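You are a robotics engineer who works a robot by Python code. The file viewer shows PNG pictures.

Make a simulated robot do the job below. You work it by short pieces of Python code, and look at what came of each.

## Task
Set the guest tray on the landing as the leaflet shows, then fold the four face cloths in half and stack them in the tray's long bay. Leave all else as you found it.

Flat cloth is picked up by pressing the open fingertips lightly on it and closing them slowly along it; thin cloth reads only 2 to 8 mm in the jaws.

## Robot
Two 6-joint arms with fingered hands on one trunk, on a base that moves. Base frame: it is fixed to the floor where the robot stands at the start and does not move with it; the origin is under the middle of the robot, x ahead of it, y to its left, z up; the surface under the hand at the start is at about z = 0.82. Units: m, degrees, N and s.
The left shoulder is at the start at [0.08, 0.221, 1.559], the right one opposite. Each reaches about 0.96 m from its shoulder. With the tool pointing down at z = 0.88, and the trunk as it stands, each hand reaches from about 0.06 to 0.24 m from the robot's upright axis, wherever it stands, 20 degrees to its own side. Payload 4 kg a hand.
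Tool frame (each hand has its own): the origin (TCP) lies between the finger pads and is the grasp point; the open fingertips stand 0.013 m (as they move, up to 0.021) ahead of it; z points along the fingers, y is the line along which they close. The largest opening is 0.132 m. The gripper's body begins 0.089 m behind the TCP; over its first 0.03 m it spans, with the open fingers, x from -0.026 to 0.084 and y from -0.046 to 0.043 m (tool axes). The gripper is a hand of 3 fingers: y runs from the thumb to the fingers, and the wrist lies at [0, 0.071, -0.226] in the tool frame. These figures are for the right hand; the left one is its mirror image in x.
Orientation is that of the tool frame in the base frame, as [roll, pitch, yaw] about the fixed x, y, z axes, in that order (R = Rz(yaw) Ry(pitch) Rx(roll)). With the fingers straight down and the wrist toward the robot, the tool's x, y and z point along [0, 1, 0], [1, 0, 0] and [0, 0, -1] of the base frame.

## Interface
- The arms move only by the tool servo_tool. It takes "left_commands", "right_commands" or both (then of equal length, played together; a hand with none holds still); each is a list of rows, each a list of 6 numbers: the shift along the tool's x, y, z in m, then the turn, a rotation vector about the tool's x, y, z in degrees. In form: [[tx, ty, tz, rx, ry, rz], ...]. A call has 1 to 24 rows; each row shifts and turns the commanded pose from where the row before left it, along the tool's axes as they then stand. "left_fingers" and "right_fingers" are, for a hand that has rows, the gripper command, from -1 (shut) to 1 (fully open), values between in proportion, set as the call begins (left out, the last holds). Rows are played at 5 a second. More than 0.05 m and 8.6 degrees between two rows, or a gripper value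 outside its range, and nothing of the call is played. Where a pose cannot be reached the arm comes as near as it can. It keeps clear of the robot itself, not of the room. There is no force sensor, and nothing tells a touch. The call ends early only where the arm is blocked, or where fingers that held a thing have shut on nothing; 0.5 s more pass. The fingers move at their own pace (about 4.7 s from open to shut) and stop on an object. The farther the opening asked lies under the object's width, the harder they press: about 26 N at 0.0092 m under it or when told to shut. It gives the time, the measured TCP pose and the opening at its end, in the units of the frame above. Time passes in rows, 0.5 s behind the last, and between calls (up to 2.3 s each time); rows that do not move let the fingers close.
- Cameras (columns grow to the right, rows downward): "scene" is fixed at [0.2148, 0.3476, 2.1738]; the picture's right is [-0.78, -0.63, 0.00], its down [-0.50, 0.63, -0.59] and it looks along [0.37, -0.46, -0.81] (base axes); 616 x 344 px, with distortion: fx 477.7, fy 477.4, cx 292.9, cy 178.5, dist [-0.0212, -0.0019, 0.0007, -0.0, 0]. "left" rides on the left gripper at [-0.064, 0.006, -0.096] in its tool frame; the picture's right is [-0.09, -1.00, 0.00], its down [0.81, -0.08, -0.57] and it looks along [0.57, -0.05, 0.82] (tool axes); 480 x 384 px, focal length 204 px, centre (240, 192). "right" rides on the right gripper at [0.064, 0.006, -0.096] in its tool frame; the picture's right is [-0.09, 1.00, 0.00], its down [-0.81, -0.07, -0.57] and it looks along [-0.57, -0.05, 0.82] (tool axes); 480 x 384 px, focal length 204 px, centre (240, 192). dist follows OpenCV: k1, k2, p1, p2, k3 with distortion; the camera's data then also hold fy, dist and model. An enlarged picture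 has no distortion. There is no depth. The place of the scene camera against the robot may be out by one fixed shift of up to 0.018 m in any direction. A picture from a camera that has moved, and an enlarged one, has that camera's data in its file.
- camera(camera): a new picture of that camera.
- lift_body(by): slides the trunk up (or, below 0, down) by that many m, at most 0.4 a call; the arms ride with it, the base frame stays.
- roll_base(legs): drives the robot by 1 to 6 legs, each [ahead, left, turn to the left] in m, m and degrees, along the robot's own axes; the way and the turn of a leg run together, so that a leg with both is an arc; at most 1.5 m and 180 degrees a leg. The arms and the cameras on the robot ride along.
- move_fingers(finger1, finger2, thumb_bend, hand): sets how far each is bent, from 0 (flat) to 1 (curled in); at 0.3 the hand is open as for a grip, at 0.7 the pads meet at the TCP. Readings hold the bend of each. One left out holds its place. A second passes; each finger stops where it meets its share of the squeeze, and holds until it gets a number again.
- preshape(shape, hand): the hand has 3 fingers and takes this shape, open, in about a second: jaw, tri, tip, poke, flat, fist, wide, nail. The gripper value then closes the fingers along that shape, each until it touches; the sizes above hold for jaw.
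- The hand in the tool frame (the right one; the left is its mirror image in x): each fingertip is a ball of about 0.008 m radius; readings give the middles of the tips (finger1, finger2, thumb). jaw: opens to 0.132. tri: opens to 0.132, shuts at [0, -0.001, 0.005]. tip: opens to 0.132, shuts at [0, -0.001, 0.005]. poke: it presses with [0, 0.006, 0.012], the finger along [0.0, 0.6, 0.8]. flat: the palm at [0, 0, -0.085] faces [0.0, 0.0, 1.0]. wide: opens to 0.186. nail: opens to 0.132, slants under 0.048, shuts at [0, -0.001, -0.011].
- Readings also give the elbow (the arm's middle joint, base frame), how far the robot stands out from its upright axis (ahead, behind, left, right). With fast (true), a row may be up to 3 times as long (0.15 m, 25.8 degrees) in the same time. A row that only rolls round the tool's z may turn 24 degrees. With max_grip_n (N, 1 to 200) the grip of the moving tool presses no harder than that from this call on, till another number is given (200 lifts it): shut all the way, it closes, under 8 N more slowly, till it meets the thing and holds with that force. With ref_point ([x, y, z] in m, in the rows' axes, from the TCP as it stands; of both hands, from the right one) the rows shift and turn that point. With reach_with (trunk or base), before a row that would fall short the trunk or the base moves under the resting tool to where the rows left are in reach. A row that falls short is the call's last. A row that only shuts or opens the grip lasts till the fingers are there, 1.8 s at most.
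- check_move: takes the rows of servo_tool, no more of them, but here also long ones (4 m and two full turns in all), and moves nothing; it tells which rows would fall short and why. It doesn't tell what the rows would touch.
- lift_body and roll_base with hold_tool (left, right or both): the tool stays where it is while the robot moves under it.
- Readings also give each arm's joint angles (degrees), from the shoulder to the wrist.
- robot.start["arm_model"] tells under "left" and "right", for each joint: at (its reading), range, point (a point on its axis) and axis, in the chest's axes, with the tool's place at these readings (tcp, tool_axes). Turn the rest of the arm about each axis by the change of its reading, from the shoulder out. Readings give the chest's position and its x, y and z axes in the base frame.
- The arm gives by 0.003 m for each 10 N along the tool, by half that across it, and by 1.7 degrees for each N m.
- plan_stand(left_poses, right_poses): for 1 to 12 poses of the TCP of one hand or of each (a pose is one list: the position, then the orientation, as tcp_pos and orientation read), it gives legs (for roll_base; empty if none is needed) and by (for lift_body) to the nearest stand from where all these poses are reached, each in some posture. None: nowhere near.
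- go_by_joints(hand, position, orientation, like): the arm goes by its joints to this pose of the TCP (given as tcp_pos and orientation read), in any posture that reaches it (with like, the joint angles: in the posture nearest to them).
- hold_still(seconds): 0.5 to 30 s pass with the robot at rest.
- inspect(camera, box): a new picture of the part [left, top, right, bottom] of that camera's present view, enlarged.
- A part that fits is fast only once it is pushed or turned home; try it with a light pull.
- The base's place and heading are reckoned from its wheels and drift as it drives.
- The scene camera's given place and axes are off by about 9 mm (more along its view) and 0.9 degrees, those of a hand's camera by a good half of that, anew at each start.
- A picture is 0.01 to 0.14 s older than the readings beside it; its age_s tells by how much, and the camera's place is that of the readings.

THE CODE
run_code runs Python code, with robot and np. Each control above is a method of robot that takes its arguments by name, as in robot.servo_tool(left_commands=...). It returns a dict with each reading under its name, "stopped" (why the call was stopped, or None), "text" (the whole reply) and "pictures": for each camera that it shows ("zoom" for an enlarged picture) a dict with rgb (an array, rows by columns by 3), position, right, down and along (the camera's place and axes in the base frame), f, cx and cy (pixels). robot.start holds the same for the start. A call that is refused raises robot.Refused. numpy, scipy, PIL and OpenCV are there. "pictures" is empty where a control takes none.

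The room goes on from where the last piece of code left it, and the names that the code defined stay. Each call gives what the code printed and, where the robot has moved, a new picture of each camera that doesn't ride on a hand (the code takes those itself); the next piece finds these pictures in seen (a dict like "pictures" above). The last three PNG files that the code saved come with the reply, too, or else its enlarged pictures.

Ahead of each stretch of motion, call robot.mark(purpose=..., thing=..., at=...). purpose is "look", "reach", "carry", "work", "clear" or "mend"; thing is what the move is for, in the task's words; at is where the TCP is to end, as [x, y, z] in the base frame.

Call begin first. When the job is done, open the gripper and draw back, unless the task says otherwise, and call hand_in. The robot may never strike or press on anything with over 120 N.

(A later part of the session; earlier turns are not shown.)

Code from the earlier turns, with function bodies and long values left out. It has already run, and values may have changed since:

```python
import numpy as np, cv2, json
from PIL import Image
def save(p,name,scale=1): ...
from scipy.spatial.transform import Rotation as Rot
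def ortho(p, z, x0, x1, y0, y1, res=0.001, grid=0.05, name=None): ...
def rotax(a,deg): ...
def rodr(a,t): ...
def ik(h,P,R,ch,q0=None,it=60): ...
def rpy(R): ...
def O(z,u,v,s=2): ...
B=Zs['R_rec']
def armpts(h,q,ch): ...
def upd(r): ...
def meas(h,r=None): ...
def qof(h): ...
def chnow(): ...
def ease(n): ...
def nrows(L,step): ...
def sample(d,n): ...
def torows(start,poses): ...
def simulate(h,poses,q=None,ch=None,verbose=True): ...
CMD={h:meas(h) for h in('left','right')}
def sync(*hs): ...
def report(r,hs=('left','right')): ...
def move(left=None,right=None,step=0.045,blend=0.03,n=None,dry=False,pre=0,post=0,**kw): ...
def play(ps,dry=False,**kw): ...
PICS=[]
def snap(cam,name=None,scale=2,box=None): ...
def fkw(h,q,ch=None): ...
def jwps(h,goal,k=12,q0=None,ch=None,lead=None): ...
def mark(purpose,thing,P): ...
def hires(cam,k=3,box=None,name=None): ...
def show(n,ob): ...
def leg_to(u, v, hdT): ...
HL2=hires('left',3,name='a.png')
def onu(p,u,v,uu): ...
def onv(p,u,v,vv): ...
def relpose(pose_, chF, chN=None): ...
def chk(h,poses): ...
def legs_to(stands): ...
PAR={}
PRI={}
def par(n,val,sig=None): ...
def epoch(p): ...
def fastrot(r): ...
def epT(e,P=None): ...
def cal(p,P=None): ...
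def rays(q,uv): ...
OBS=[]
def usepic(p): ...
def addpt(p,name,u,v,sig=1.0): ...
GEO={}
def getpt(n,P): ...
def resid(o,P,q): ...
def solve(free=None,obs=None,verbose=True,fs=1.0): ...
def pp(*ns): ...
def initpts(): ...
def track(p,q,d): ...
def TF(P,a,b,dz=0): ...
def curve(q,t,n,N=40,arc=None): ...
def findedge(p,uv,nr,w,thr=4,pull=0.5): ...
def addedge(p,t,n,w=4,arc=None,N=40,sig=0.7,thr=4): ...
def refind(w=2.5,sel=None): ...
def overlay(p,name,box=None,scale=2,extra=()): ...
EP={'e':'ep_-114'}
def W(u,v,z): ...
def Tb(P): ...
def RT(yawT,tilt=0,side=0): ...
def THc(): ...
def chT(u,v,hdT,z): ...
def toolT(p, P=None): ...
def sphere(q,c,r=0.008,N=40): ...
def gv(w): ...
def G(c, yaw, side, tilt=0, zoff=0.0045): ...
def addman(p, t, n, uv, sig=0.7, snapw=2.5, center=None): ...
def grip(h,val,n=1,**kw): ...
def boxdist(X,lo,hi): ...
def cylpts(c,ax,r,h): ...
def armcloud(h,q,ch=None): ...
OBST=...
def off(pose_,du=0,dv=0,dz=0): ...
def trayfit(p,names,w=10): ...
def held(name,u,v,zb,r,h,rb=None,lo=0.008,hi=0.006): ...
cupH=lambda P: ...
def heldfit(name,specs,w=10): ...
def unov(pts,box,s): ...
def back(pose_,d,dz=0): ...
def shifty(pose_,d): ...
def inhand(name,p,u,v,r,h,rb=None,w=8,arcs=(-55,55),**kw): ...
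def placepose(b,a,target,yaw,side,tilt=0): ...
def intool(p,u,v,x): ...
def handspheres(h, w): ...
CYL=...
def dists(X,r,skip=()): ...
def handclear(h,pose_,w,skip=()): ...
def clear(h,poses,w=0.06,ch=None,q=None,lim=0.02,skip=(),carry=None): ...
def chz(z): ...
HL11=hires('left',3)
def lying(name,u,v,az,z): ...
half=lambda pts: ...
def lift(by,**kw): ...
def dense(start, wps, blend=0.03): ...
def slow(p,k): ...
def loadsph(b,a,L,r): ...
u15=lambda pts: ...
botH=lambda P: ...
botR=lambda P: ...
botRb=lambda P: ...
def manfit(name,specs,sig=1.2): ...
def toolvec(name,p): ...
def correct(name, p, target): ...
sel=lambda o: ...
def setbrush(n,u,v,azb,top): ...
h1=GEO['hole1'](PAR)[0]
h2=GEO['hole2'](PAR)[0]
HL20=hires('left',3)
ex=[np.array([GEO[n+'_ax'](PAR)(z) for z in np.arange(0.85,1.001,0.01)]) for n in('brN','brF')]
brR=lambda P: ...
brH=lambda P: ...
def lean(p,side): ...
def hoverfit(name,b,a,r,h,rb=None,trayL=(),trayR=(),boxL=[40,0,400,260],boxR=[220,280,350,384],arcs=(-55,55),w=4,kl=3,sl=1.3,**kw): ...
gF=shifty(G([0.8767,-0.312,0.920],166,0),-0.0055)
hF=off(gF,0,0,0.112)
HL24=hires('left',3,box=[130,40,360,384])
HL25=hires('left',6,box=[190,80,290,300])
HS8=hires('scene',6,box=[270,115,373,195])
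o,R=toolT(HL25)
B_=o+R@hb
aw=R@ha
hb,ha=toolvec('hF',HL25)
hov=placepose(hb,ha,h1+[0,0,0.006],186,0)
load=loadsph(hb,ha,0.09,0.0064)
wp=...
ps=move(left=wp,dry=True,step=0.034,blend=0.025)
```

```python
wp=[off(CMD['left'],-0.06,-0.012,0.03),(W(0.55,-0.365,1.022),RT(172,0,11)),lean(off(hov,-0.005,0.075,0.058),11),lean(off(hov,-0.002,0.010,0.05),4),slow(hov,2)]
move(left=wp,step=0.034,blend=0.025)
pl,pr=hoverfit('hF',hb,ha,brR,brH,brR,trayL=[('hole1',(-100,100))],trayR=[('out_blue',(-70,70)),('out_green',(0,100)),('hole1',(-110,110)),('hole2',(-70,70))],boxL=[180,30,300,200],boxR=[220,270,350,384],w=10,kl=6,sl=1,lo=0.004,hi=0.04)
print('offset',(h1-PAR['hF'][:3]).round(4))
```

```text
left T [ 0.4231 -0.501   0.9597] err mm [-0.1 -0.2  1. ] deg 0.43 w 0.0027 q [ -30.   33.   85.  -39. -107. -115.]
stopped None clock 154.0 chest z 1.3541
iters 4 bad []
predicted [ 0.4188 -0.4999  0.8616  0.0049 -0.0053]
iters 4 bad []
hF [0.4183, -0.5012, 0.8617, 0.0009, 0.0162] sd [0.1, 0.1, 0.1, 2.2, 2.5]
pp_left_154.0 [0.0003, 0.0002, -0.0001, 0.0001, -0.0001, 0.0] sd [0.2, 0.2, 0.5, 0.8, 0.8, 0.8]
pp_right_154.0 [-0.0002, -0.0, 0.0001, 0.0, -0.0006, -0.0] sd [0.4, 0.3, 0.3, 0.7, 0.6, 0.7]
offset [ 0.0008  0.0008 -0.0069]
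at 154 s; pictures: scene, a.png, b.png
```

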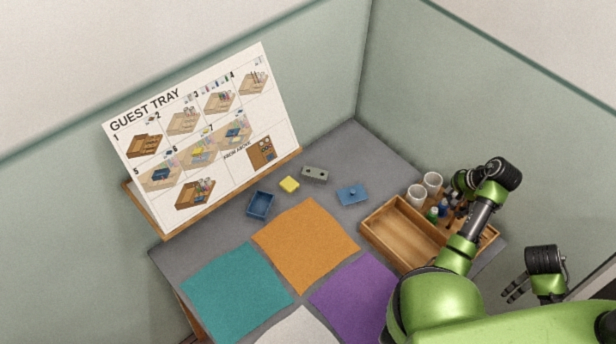

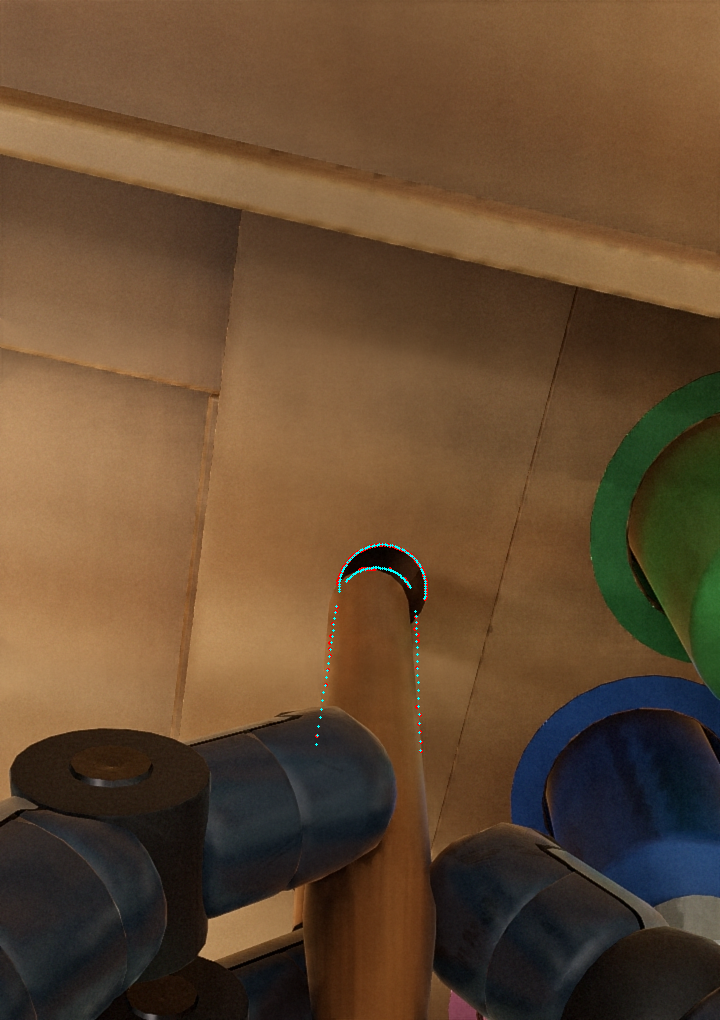

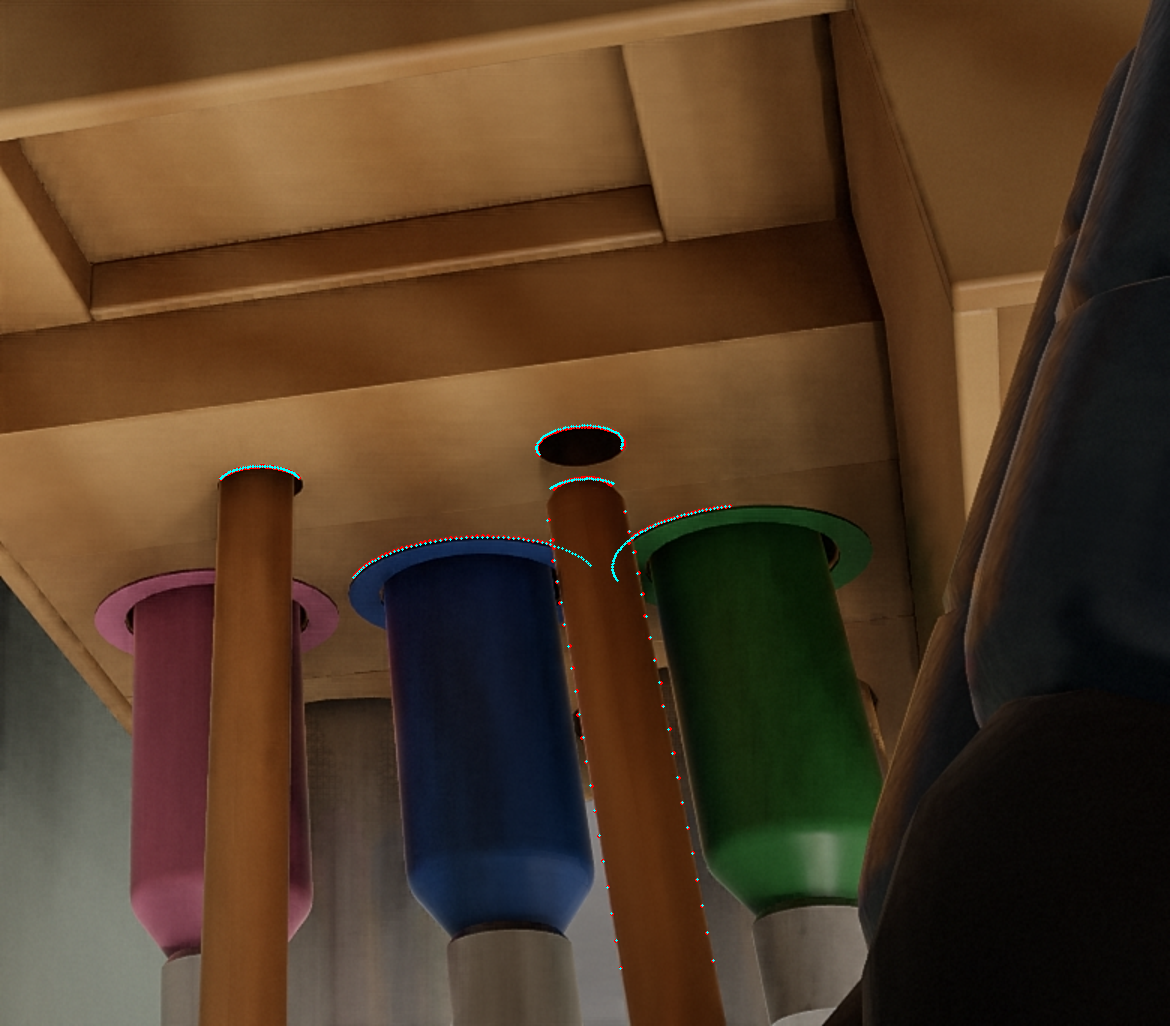

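```python
c1=correct('hF',pl,h1+[0,0,0.0035]); seat=off(c1,0,0,-0.0035-0.0232); OBS[:]=[o for o in OBS if not o['n'].startswith('hF')]
move(left=[slow(c1,1.6),seat],step=0.007,blend=0.002)
b=snap('right','c.png',1.5,[220,290,340,384])
HS9=hires('scene',6,box=[240,165,378,230]); save(HS9,'a.png',2)
Image.fromarray(HL2['rgb'][240:420,230:540]).resize((1240,720),Image.BICUBIC).save('b.png')
```

```text
left T [ 0.4238 -0.5013  0.9292] err mm [0.  0.4 0.6] deg 0.47 w 0.0027 q [ -30.   32.   82.  -39. -104. -113.]
stopped None clock 155.9 chest z 1.3541
at 156 s; pictures: scene, c.png, a.png, b.png
```

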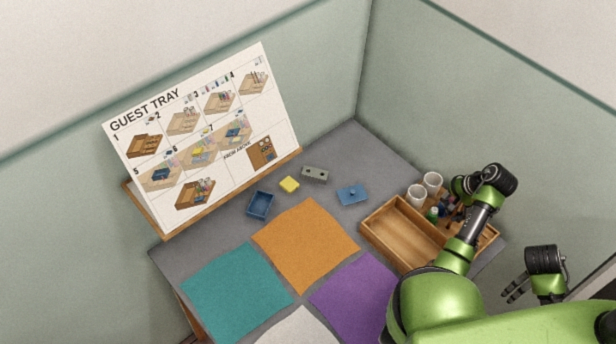

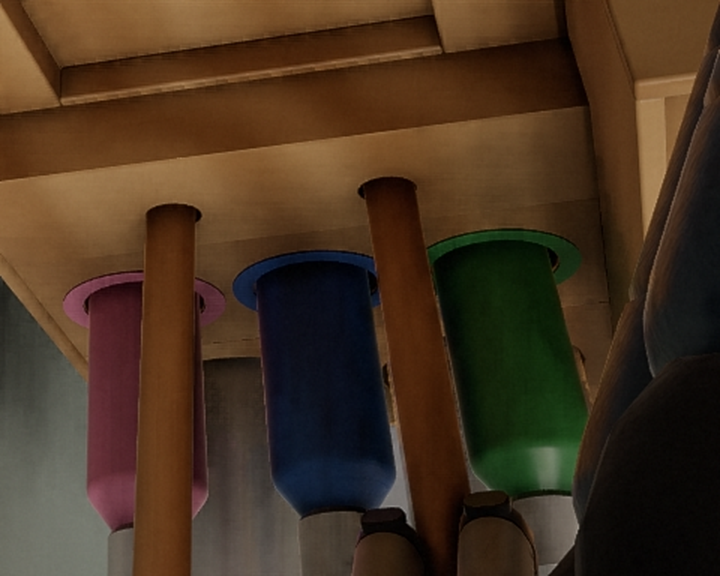

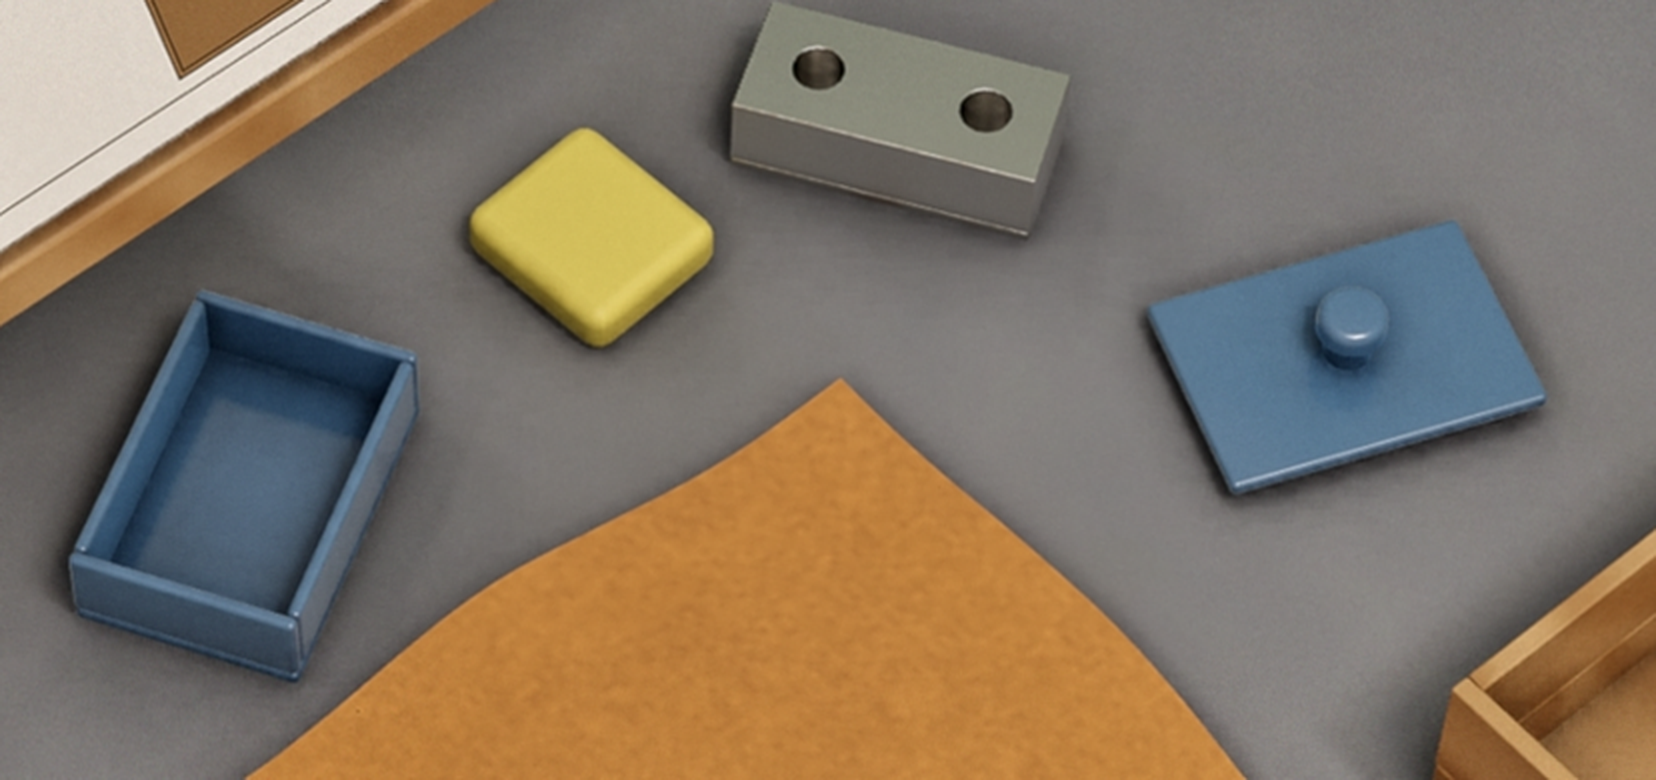

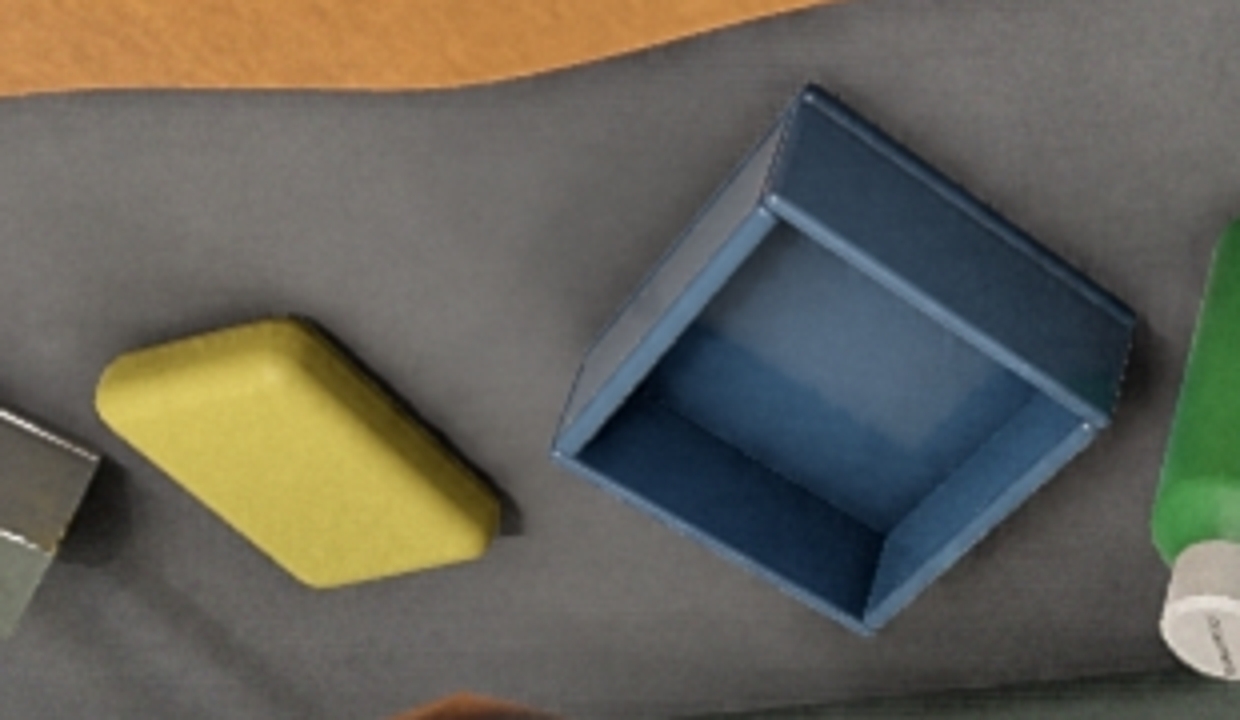

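```python
def box(name,pose_,dims,dname=None):
    # pose: u,v,z,yaw,roll,pitch ; dims: L,W,H
    dname=dname or name+'D'; PAR.pop(name,None); par(name,pose_,[0.01,0.01,0.002,0.2,1e-4,1e-4]); par(dname,dims)
    def X(P,a,b,c):
        p=P[name]; d=P[dname]; return p[:3]+rodr([0,0,1],p[3])@fastrot(np.array([p[4],p[5],0]))@np.array([a*d[0]/2,b*d[1]/2,c*d[2]])
    GEO[name+'_X']=lambda P:(lambda a,b,c:X(P,a,b,c)); sg={'+':1,'-':-1}
    for a in'+-':
        for b in'+-':
            for c,cn in((0,'b'),(1,'t')): GEO[f'{name}_{a}{b}{cn}']=lambda P,a=a,b=b,c=c:X(P,sg[a],sg[b],c)
            GEO[f'{name}_v{a}{b}']=lambda P,a=a,b=b:(X(P,sg[a],sg[b],0),X(P,sg[a],sg[b],1))
        for c,cn in((0,'b'),(1,'t')):
            GEO[f'{name}_a{a}{cn}']=lambda P,a=a,c=c:(X(P,sg[a],-1,c),X(P,sg[a],1,c)); GEO[f'{name}_b{a}{cn}']=lambda P,a=a,c=c:(X(P,-1,sg[a],c),X(P,1,sg[a],c))
def boxlines(name): return [('line',f'{name}_{k}{a}{c}') for k in'ab' for a in'+-' for c in'bt']+[('line',f'{name}_v{a}{b}') for a in'+-' for b in'+-']
def pts(p,name,d,s=1,org=(0,0),sig=1.0):
    for k,xy in d.items(): addpt(p,name+'_'+k,*unov([xy],org,s)[0],sig)
def only(*pre): return [o for o in OBS if o['n'].startswith(pre)]
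zt=PAR['zt'][0]
box('dish',[0.88,-0.107,zt,np.radians(121),0,0],[0.093,0.066,0.027]); PRI['dish'][1][2]=0.0005
pts(HS9,'dish',{'+-t':(70,553),'++t':(296,617),'-+t':(416,353),'--t':(201,290),'+-b':(75,613),'++b':(298,683),'-+b':(419,410)},2)
pts(HL2,'dish',{'++t':(763,198),'-+t':(551,457),'--t':(872,638),'+-t':(1113,422),'++b':(808,82),'+-b':(1138,315)},4,(230,240))
solve(['dish','dishD'],only('dish_')); pp('dish','dishD'); print(np.degrees(PAR['dish'][3]))
box('rec',[0.347,-0.529,0.831,np.radians(90.24),0,0],[0.096,0.069,0.008]); PRI['rec'][1][2]=0.005
# a+ is left, b+ is near
pts(B,'rec',{'++t':(317,187),'-+t':(341,574),'--t':(568,597),'+-t':(616,225),'-+b':(349,565),'--b':(564,586)},2)
pts(pr,'rec',{'--t':(92,319),'+-t':(664,241),'--b':(91,263),'+-b':(651,185)},1.5)
pB=[p for p in PICS if p['cam']=='left' and p['clock']==97.6 and p['f']>600][0]
pts(pB,'rec',{'-+t':(205,612),'-+b':(217,594)},1.3)
solve(['rec','recD'],only('rec_')); pp('rec','recD'); print(np.degrees(PAR['rec'][3]))
box('lid',[0.717,-0.371,zt+0.004,np.radians(70),0,0],[0.093,0.066,0.004]); PRI['lid'][1][2]=0.005
pts(HS9,'lid',{'+-t':(1146,308),'--t':(1454,220),'-+t':(1547,398),'++t':(1233,489)},2)
pts(HL20,'lid',{'++t':(435,313),'+-t':(577,339)},1); pts(HL11,'lid',{'--t':(466,112)},1)
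PRI['lidD']=(np.array([0.093,0.066,0.004]),np.array([0.01,0.01,0.0001]))
solve(['lid','lidD'],only('lid_')); pp('lid','lidD','knob'); print(np.degrees(PAR['lid'][3]))
ortho(cal(HS9),zt+0.011,0.83,0.93,-0.29,-0.19,0.0002,0.01,'b.png'); ortho(cal(HL2),zt+0.011,0.83,0.93,-0.29,-0.19,0.0002,0.01,'c.png')
overlay(pB,'a.png',[0,100,400,580],2,extra=boxlines('rec'))
```

```text
iters 9 bad [(135, 'dish_++t', 2.2)]
dish [0.8779, -0.1046, 0.8202, 2.109, -0.0, -0.0] sd [0.4, 0.3, 0.5, 3.7, 0.1, 0.1]
dishD [0.0937, 0.0654, 0.0288] sd [0.5, 0.4, 0.6]
120.83548993903112
iters 8 bad [(93, 'rec_-+t', 1.9)]
rec [0.3507, -0.5286, 0.8304, 1.5755, -0.0, -0.0] sd [0.2, 0.1, 0.3, 2.6, 0.1, 0.1]
recD [0.0986, 0.0689, 0.0092] sd [0.3, 0.5, 0.3]
90.27176554932123
iters 7 bad []
lid [0.7166, -0.3707, 0.8255, 1.2017, 0.0, -0.0] sd [0.2, 0.3, 0.6, 3.7, 0.1, 0.1]
lidD [0.0951, 0.065, 0.004] sd [0.4, 0.4, 0.1]
knob [0.7163, -0.37, 0.847] sd [1.4, 1.0, 2.0]
68.85429595486131
at 156 s; pictures: b.png, c.png, a.png
```

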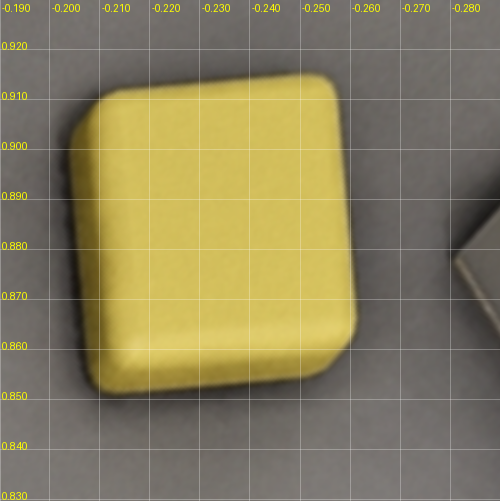

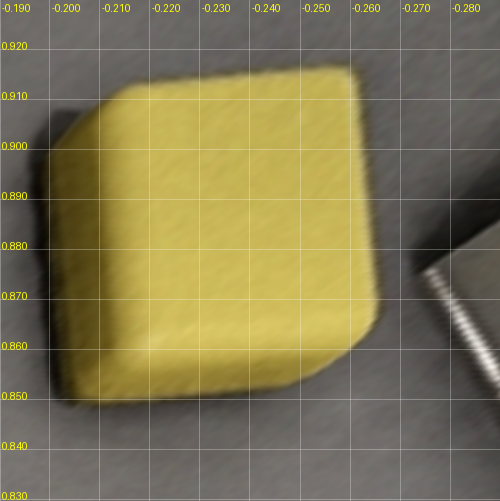

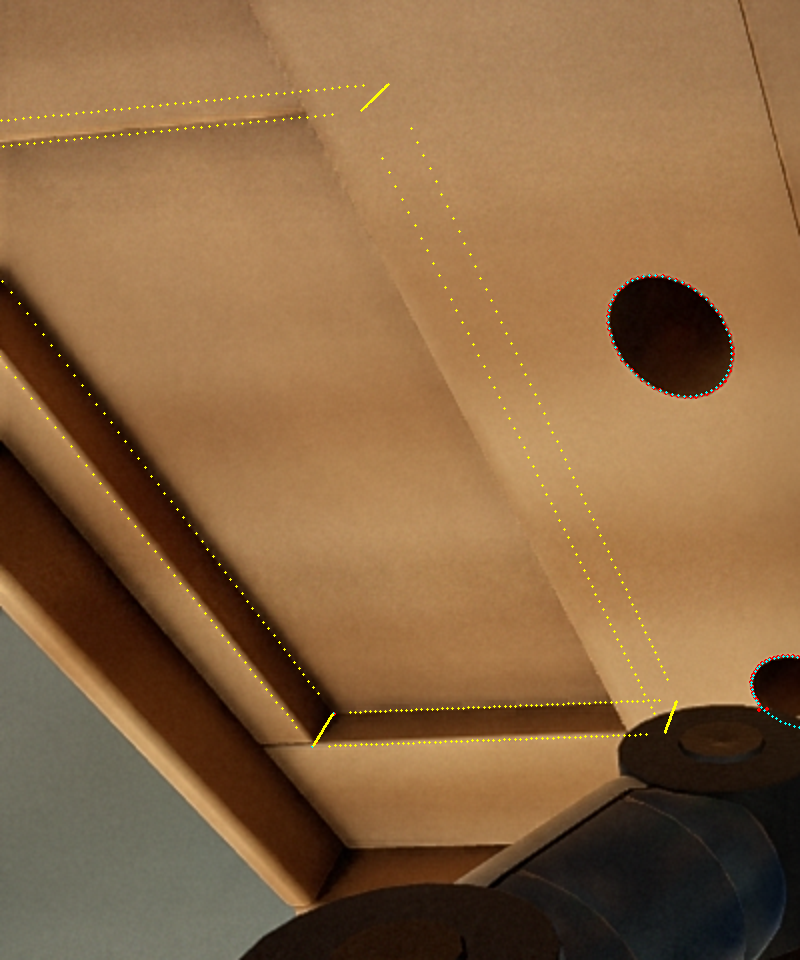

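```python
OBS[:]=[o for o in OBS if not o['n'].startswith(('dish_','lid_'))]
setbrush('brush1',h1[0],h1[1],-38,1.007); OBST.pop('dish',None)
OBST.update(trayN=([0.299,-0.612,0.8],[0.305,-0.448,0.855]),trayR=([0.299,-0.612,0.8],[0.598,-0.606,0.855]),recsh=([0.305,-0.606,0.8],[0.39,-0.448,0.8396]))
OBST['deck']=([0.3875,-0.612,0.8],[0.598,-0.448,0.855])
dc=PAR['dish'][:3].copy(); daz=np.degrees(PAR['dish'][3]); rc=PAR['rec'][:3].copy()
gD=G(dc+[0,0,0.022],daz,-20); preD=G([0.745,-0.13,0.895],daz,-20); pD=G(rc+[0,0,0.022],90.25,-20)
qD,e=ik('left',*gD,chnow(),[35,32,61,23,-54,116]); print(qD.round(0),e); clear('left',[gD,off(gD,0,0,0.03)],w=0.115,q=qD,lim=0.035)
qp,e=ik('left',*preD,chnow(),qD); print(qp.round(0),e)
qr,e=ik('left',*pD,chnow(),[-38,17,84,-13,-60,165]); print(qr.round(0),e); clear('left',[pD,off(pD,0,0,0.03),off(pD,0,0,0.08)],w=0.108,q=qr,lim=0.025)
Xr=np.vstack(list(armcloud('right',qof('right')).values())); Sr=handspheres('right',0.132); Xr=np.vstack([Xr,Tb(Sr[:,:3]@CMD['right'][1].T+CMD['right'][0])])
from scipy.spatial.distance import cdist
for dz in(0,0.04,0.08):
    q,e=ik('left',*off(pD,0,0,dz),chnow(),qr); Xl=np.vstack(list(armcloud('left',q).values())); print(dz,q.round(0),'gap to right arm',cdist(Xl,Xr).min().round(3))
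up=[slow(off(CMD['left'],0,0.004,0.022),1.8),slow(off(CMD['left'],-0.002,0.07,0.045),1.3),(W(0.60,-0.22,1.0),RT(195,0,15))]
ps=move(left=up,dry=True,step=0.04,pre=5); clear('left',ps['left'],w=0.04,lim=0.02)
q0=simulate('left',ps['left'],verbose=False)[0][-1]
for a in np.linspace(0,1,9):
    q=q0+(qp-q0)*a; P,R=fkw('left',q); d=handclear('left',(P,R),0.04); k=min(d,key=d.get); print(q.round(0),Tb(P).round(2),k,round(d[k],3))
```

```text
[ 34.  32.  65.  21. -58. 120.] 9.261015161514464e-06
clear left {('drum', 'shelf'): (0.008, 1), ('hand', 'table'): (0.006, 0), ('fore', 'shelf'): (0.023, 1)}
[ 27.  14. 102.  14. -74. 132.] 3.721197355026834e-05
[-38.  18.  88. -12. -64. 167.] 7.349617380882802e-06
clear left {('hand', 'table'): (0.016, 0), ('hand', 'divider'): (0.009, 0), ('hand', 'bayN'): (0.021, 0), ('hand', 'deck'): (0.018, 0), ('hand', 'trayN'): (0.02, 0), ('hand', 'trayR'): (0.007, 0), ('hand', 'recsh'): (0.0, 0), ('hand', 'brush1'): (0.022, 1)}
0 [-38.  18.  88. -12. -64. 167.] gap to right arm 0.01
0.04 [-38.  19.  93. -11. -70. 166.] gap to right arm 0.005
0.08 [-38.  21.  97. -11. -76. 164.] gap to right arm 0.015
rows 17
left ik err 0.0001 max dq 7 qend [  10.   11.  126.  -22.  -99. -136.] qmin [ -30.   11.   81.  -41. -111. -136.] qmax [  10.   32.  126.  -22.  -99. -112.] elbow zmin 0.99 vmin -0.20 wrist vmin -0.513
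every row is in reach
left fingertips at the last pose, as now bent (base frame): [[0.529, -0.334, 0.992], [0.536, -0.357, 0.999], [0.551, -0.344, 0.996]]
clear left {('hand', 'botb'): (0.01, 0), ('hand', 'botg'): (0.004, 0), ('hand', 'brush1'): (0.006, 4), ('hand', 'brush1b'): (0.007, 4)}
[  10.   11.  126.  -22.  -99. -136.] [ 0.6  -0.22  1.  ] bayL 0.105
[  12.   11.  123.  -17.  -96. -102.] [ 0.63 -0.27  1.01] bayL 0.106
[ 14.  12. 120. -13. -93. -69.] [ 0.68 -0.29  1.04] shelf 0.11
[ 17.  12. 117.  -8. -89. -35.] [ 0.73 -0.28  1.06] shelf 0.089
[ 19.  12. 114.  -4. -86.  -2.] [ 0.78 -0.24  1.06] shelf 0.035
[ 21.  13. 111.   0. -83.  32.] [ 0.8  -0.19  1.04] shelf 0.043
[ 23.  13. 108.   5. -80.  65.] [ 0.8  -0.14  0.99] shelf 0.051
[ 25.  13. 105.   9. -77.  99.] [ 0.78 -0.12  0.94] shelf 0.064
[ 27.  14. 102.  14. -74. 132.] [ 0.74 -0.13  0.9 ] table 0.058
at 156 s; pictures: scene
```

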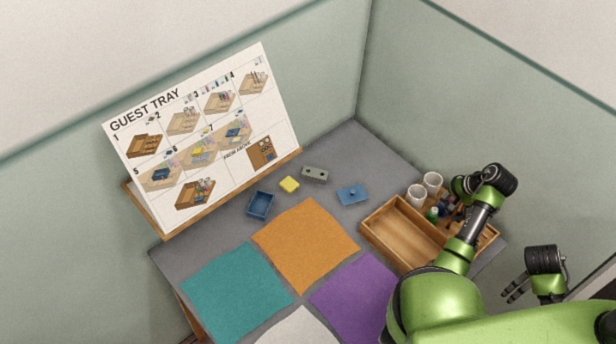

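```python
preD=G([0.69,-0.15,0.90],daz,-20); qp,e=ik('left',*preD,chnow(),qp)
up=[slow(off(CMD['left'],0,0.004,0.022),1.8),slow(off(CMD['left'],-0.002,0.07,0.045),1.3),(W(0.55,-0.22,0.985),RT(200,0,18))]
Rp2=off(CMD['right'],-0.045,-0.005,0)
ps=move(left=up,right=[Rp2],dry=True,step=0.04,pre=5); clear('right',ps['right'],w=0.132,lim=0.05)
q0=simulate('left',ps['left'],verbose=False)[0][-1]
for a in np.linspace(0,1,9):
    q=q0+(qp-q0)*a; P,R=fkw('left',q); d=handclear('left',(P,R),0.04); k=min(d,key=d.get); print(q.round(0),Tb(P).round(2),k,round(d[k],3))
mark('clear','toothbrush',up[-1][0]); move(left=up,right=[Rp2],step=0.04,pre=5,left_fingers=gv(0.038))
s=snap('scene','a.png',2,[392,160,494,250])
```

```text
rows 16
left ik err 0.0001 max dq 8 qend [   5.    3.  133.  -26.  -99. -126.] qmin [ -30.    3.   81.  -41. -112. -126.] qmax [   5.   32.  133.  -26.  -99. -112.] elbow zmin 0.98 vmin -0.20 wrist vmin -0.513
right ik err 0.0001 max dq 1 qend [ -10.  -14.  134.  -36.  -99. -128.] qmin [ -15.  -14.  129.  -38. -103. -128.] qmax [ -10.   -8.  134.  -36.  -99. -124.] elbow zmin 0.98 vmin -0.28 wrist vmin -0.435
every row is in reach
left fingertips at the last pose, as now bent (base frame): [[0.48, -0.325, 0.977], [0.488, -0.347, 0.985], [0.502, -0.333, 0.982]]
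right fingertips at the last pose, as now bent (base frame): [[0.008, -0.443, 0.891], [0.03, -0.452, 0.891], [-0.039, -0.585, 0.891]]
clear right {}
[   5.    3.  133.  -26.  -99. -126.] [ 0.55 -0.22  0.99] bayL 0.091
[  7.   3. 130. -22. -96. -93.] [ 0.59 -0.27  1.  ] bayL 0.094
[  9.   4. 127. -17. -93. -60.] [ 0.63 -0.29  1.03] bayL 0.117
[ 11.   5. 124. -13. -90. -27.] [ 0.68 -0.27  1.05] shelf 0.127
[ 14.   5. 122.  -8. -87.   6.] [ 0.72 -0.24  1.05] shelf 0.07
[ 16.   6. 119.  -4. -84.  39.] [ 0.74 -0.19  1.03] shelf 0.069
[ 18.   6. 116.   1. -81.  72.] [ 0.74 -0.15  0.99] shelf 0.087
[ 20.   7. 113.   5. -78. 105.] [ 0.72 -0.14  0.94] shelf 0.086
[ 22.   8. 111.  10. -75. 138.] [ 0.69 -0.15  0.9 ] table 0.063
left T [ 0.5507 -0.2184  0.986 ] err mm [0.7 1.6 1. ] deg 0.43 w 0.0369 q [   6.    3.  133.  -26.  -99. -127.]
right T [ 0.1001 -0.5043  0.8954] err mm [ 0.8 -0.8 -1. ] deg 0.00 w 0.132 q [ -10.  -14.  135.  -36.  -99. -128.]
stopped None clock 160.9 chest z 1.3541
at 161 s; pictures: scene, a.png
```

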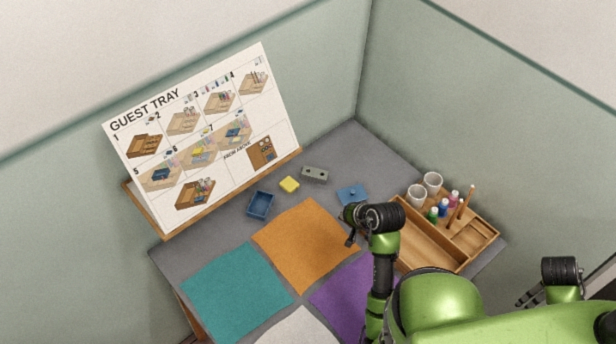

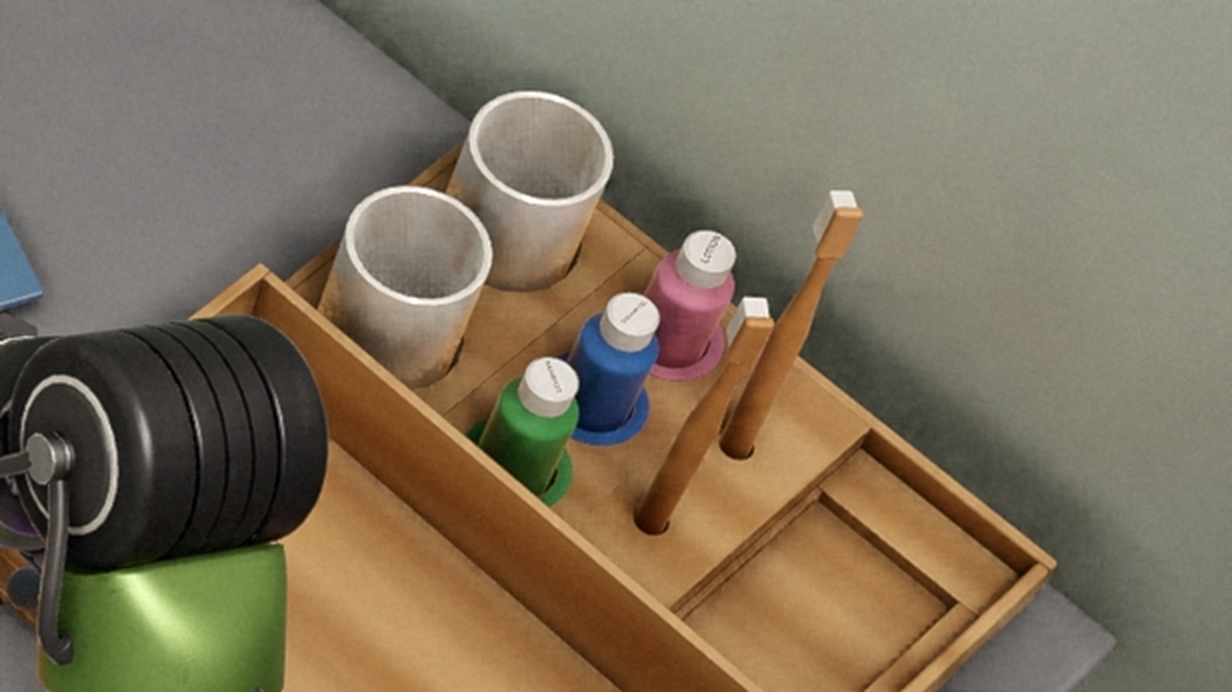

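```python
def joints(h,goal,q):
    r=upd(robot.go_by_joints(hand=h,position=goal[0].tolist(),orientation=rpy(goal[1]),like=[float(x) for x in np.insert(q,2,0)])); CMD[h]=goal[:2]; report(r,(h,)); return r
mark('reach','soap dish',gD[0]); joints('left',preD,qp)
def fwd(pose_,d,dz=0): return back(pose_,-d,dz)
wp=[fwd(gD,0.085,0.024),slow(fwd(gD,0.035,0.008),1.5),slow(gD,1.8)]
ps=move(left=wp,dry=True,n=16); clear('left',ps['left'],w=0.125,lim=0.03); print([Tb(p[0]).round(3).tolist() for p in ps['left']])
move(left=wp,n=16,left_fingers=gv(0.122))
HL26=hires('left',3); overlay(HL26,'a.png',scale=1,extra=boxlines('dish'))
```

```text
left T [ 0.6891 -0.1505  0.9042] err mm [ 0.4  0.3 -0. ] deg 0.15 w 0.0369 q [ 22.   7. 111.  10. -76. 137.]
stopped None clock 166.5 chest z 1.3541
rows 16
left ik err 0.0001 max dq 4 qend [ 33.  32.  65.  21. -58. 120.] qmin [ 22.   8.  65.  10. -75. 120.] qmax [ 33.  32. 109.  21. -58. 137.] elbow zmin 0.99 vmin -0.02 wrist vmin -0.130
every row is in reach
left fingertips at the last pose, as now bent (base frame): [[0.839, -0.261, 0.845], [0.818, -0.268, 0.837], [0.845, -0.317, 0.843]]
clear left {('hand', 'table'): (0.006, 15)}
[[0.696, -0.151, 0.902], [0.711, -0.15, 0.898], [0.728, -0.15, 0.893], [0.746, -0.15, 0.887], [0.763, -0.15, 0.882], [0.78, -0.149, 0.877], [0.796, -0.148, 0.873], [0.809, -0.144, 0.868], [0.82, -0.139, 0.864], [0.83, -0.133, 0.861], [0.839, -0.128, 0.857], [0.849, -0.122, 0.854], [0.857, -0.117, 0.852], [0.866, -0.112, 0.849], [0.873, -0.108, 0.847], [0.877, -0.105, 0.846]]
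left T [ 0.8772 -0.1047  0.8464] err mm [ 0.6  0.7 -0. ] deg 0.09 w 0.1224 q [ 34.  31.  66.  21. -58. 120.]
stopped None clock 170.7 chest z 1.3541
at 171 s; pictures: scene, a.png
```

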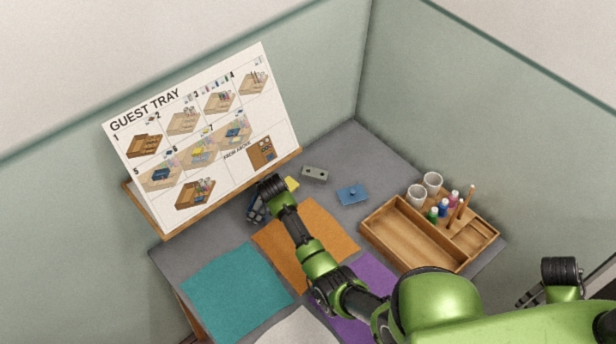

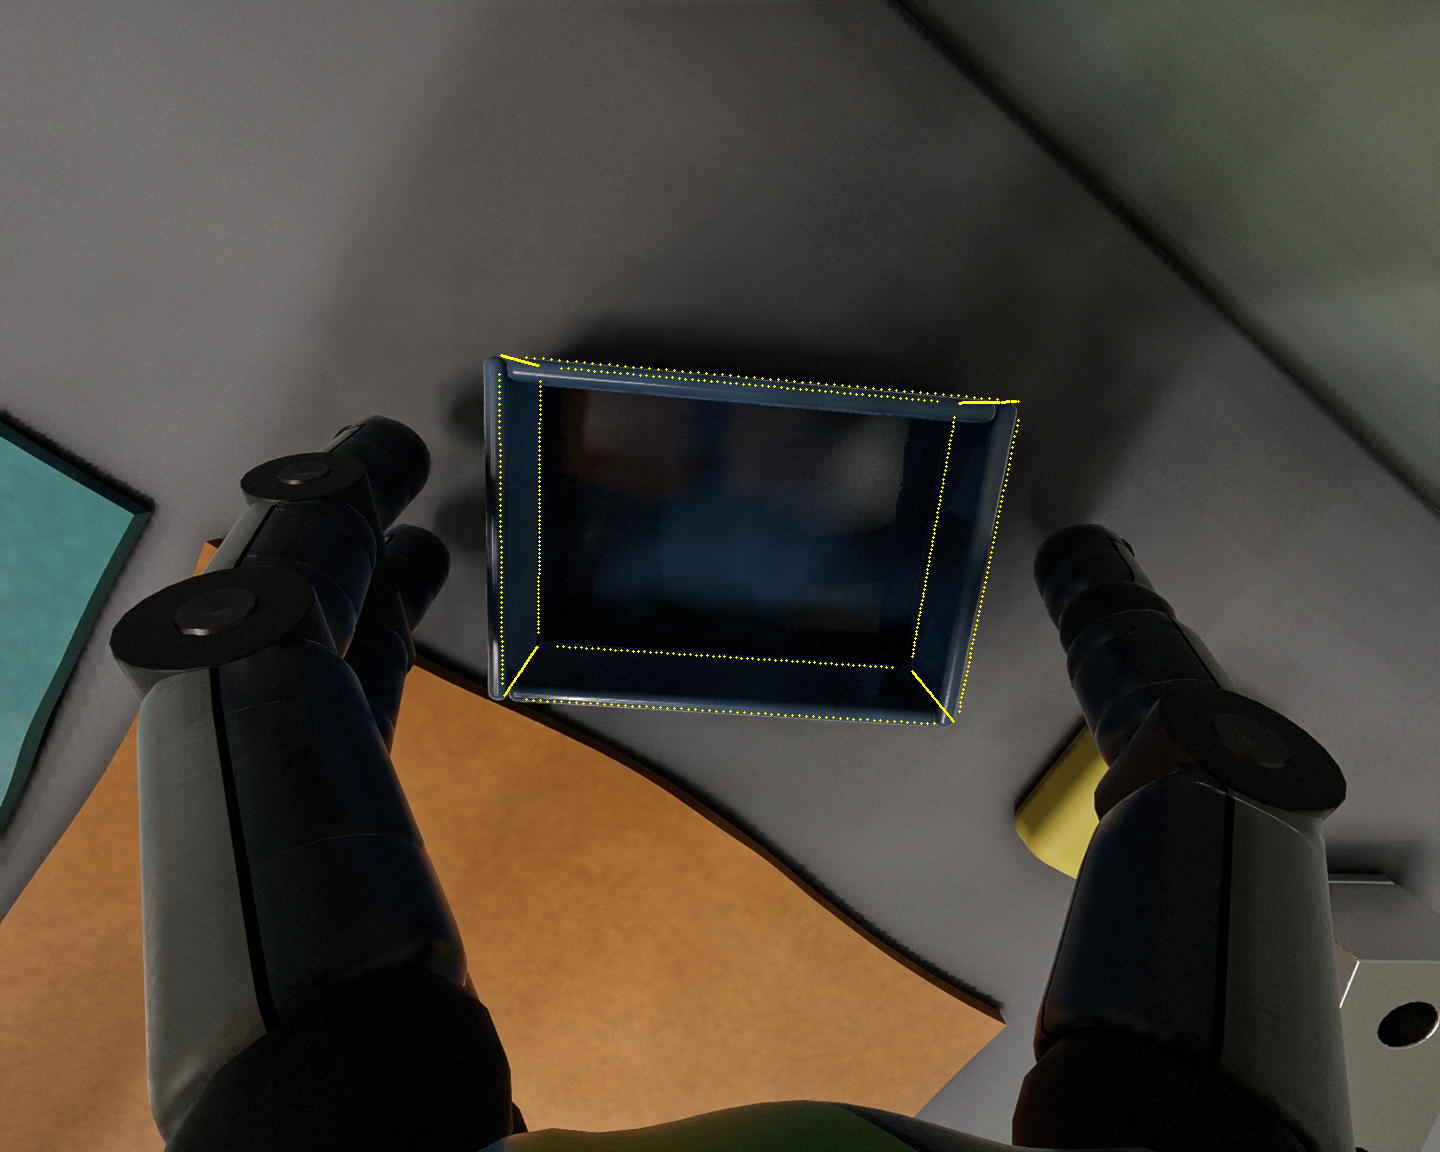

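```python
grip('left',-1,max_grip_n=10)
HL27=hires('left',3,box=[130,90,370,280]); 
def bright(p,g=0.6):
    q=dict(p); q['rgb']=(255*(p['rgb']/255.)**g).astype(np.uint8); return q
save(bright(HL27),'a.png',2)
```

```text
left T [ 0.8765 -0.1057  0.8457] err mm [-0.1 -0.3 -0.7] deg 0.20 w 0.0909 q [ 34.  31.  66.  21. -58. 120.]
stopped None clock 172.8 chest z 1.3541
[[-0.0114, 0.0529, 0.0045], [0.0119, 0.0535, 0.0045], [0.0002, -0.055, 0.0035]] [0.42, 0.43, 0.42]
at 173 s; pictures: scene, a.png
```

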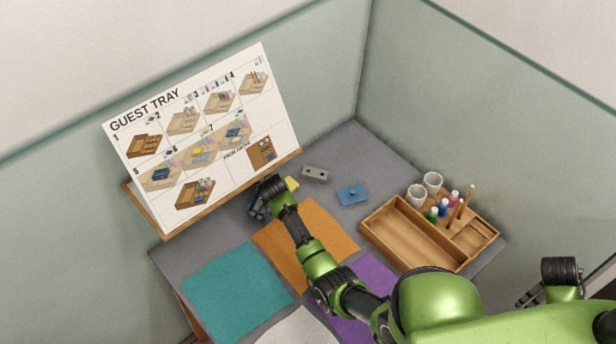

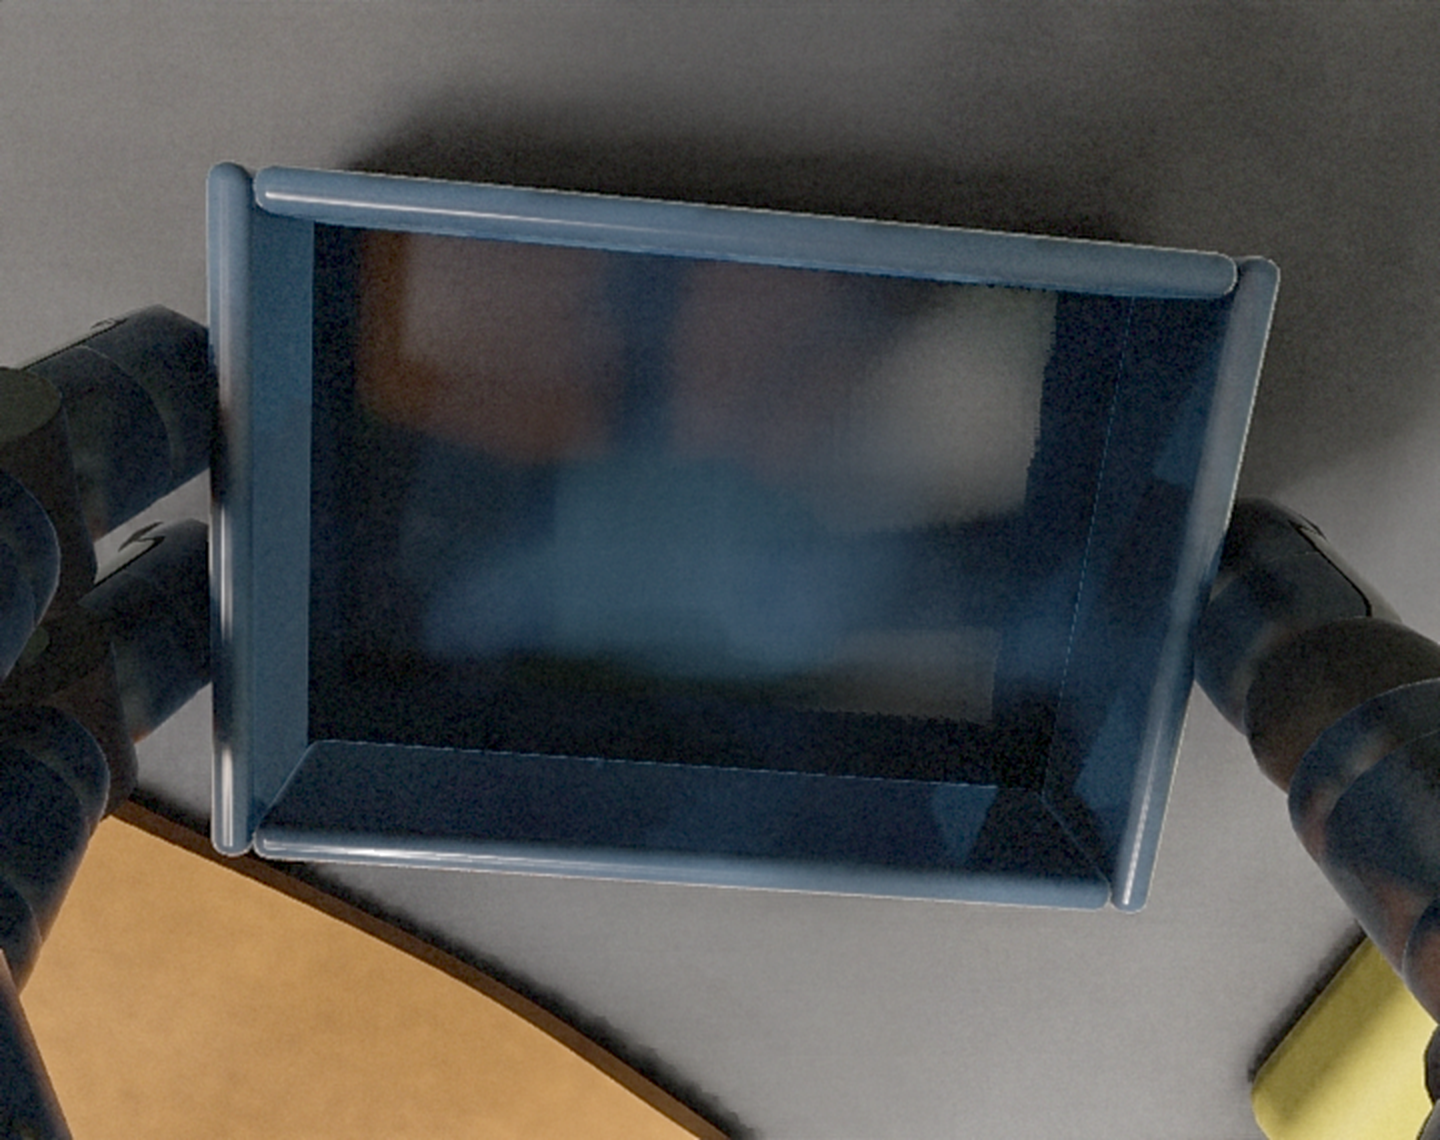

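```python
PAR['dishD'][2]=0.0282; PRI['dishD']=(PAR['dishD'].copy(),np.array([0.002,0.002,1e-5]))
pts(HL27,'dish',{'+-t':(207,160),'--t':(1283,258),'-+t':(1145,914),'++t':(213,857)},2)
PRI['dish']=(PAR['dish'].copy(),np.array([0.005,0.005,0.0001,0.1,1e-4,1e-4])); solve(['dish','dishD'],only('dish_')); pp('dish','dishD'); OBS[:]=[o for o in OBS if not o['n'].startswith('dish_')]
def boxpose(name): p=PAR[name]; return p[:3].copy(),rodr([0,0,1],p[3])@fastrot(np.array([p[4],p[5],0]))
def boxintool(name,p): o,R=toolT(p); c,Q=boxpose(name); return R.T@(c-o),R.T@Q
def boxplace(bt,target,yaw,Q=None):
    Re=epT(EP['e'])[0]; Qw=Re.T@(rotax([0,0,1],yaw) if Q is None else Q); R=Qw@bt[1].T; return W(*target)-R@bt[0],R
def boxsph(bt,d): return np.array([[*(bt[0]+bt[1]@np.array([a*(d[0]/2-0.003),b*(d[1]/2-0.003),c])),0.003] for a in np.linspace(-1,1,7) for b in np.linspace(-1,1,5) for c in(0.003,d[2]-0.003)])
bt=boxintool('dish',HL27); print(bt[0].round(4))
hov=boxplace(bt,[rc[0],rc[1],0.8396+0.019],90.25); load=boxsph(bt,PAR['dishD'])
wp=[slow(off(CMD['left'],-0.006,0,0.012),1.8),slow(off(CMD['left'],-0.07,-0.012,0.022),1.2),(W(0.62,-0.17,0.925),RT(114,0,-20)),(W(0.42,-0.30,0.955),RT(99,0,-20)),off(hov,-0.004,0.12,0.068),off(hov,-0.003,0.0,0.06),slow(hov,2)]
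ps=move(left=wp,dry=True,step=0.04,blend=0.025); clear('left',ps['left'],w=0.092,lim=0.025,carry=load)
```

```text
iters 4 bad []
dish [0.8776, -0.1056, 0.8202, 2.1062, -0.0, -0.0] sd [0.1, 0.1, 0.1, 1.7, 0.1, 0.1]
dishD [0.0962, 0.0663, 0.0282] sd [0.2, 0.2, 0.0]
[ 0.0078 -0.0006  0.0243]
rows 25
left ik err 0.0000 max dq 8 qend [-38.  19.  91. -12. -68. 166.] qmin [-38.  -5.  68. -12. -86. 121.] qmax [ 33.  31. 134.  20. -60. 166.] elbow zmin 0.98 vmin -0.14 wrist vmin -0.459
clear left {('hand', 'table'): (0.014, 0), ('load', 'bayL'): (0.02, 10), ('hand', 'divider'): (0.014, 24), ('hand', 'brush1'): (0.021, 24), ('load', 'deck'): (0.006, 24), ('load', 'trayN'): (0.014, 24), ('load', 'recsh'): (0.019, 24)}
at 173 s; pictures: none, as the robot has not moved
```

```python
mark('carry','soap dish',off(hov,0,0,-0.028)[0]); move(left=wp,step=0.043,blend=0.025)
pl=hires('left',3); pr=hires('right',4,box=[190,240,390,384])
def setbox(name,p,bt):
    o,R=toolT(p); Q=R@bt[1]; yaw=np.arctan2(Q[1,0],Q[0,0]); rv=Rot.from_matrix(rodr([0,0,1],-yaw)@Q).as_rotvec(); PAR[name]=np.r_[o+R@bt[0],yaw,rv[:2]]
    PRI[name]=(PAR[name].copy(),np.array([0.003,0.003,0.002,0.05,0.05,0.05])); print('predicted',PAR[name].round(4))
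setbox('dish',pl,bt)
ex=boxlines('dish')+[('circ','hole1'),('circ','hole2')]+[l for l in boxlines('rec') if l[1].endswith('t')]
overlay(pl,'a.png',scale=1,extra=ex); overlay(pr,'b.png',scale=1.7,extra=ex)
```

```text
left T [ 0.3489 -0.5279  0.8839] err mm [-0.8  0.2 -0.2] deg 0.16 w 0.0906 q [-38.  18.  93. -12. -69. 166.]
stopped None clock 178.7 chest z 1.3541
predicted [ 0.3498 -0.5283  0.8584  1.5773  0.0017  0.    ]
at 179 s; pictures: scene, a.png, b.png
```

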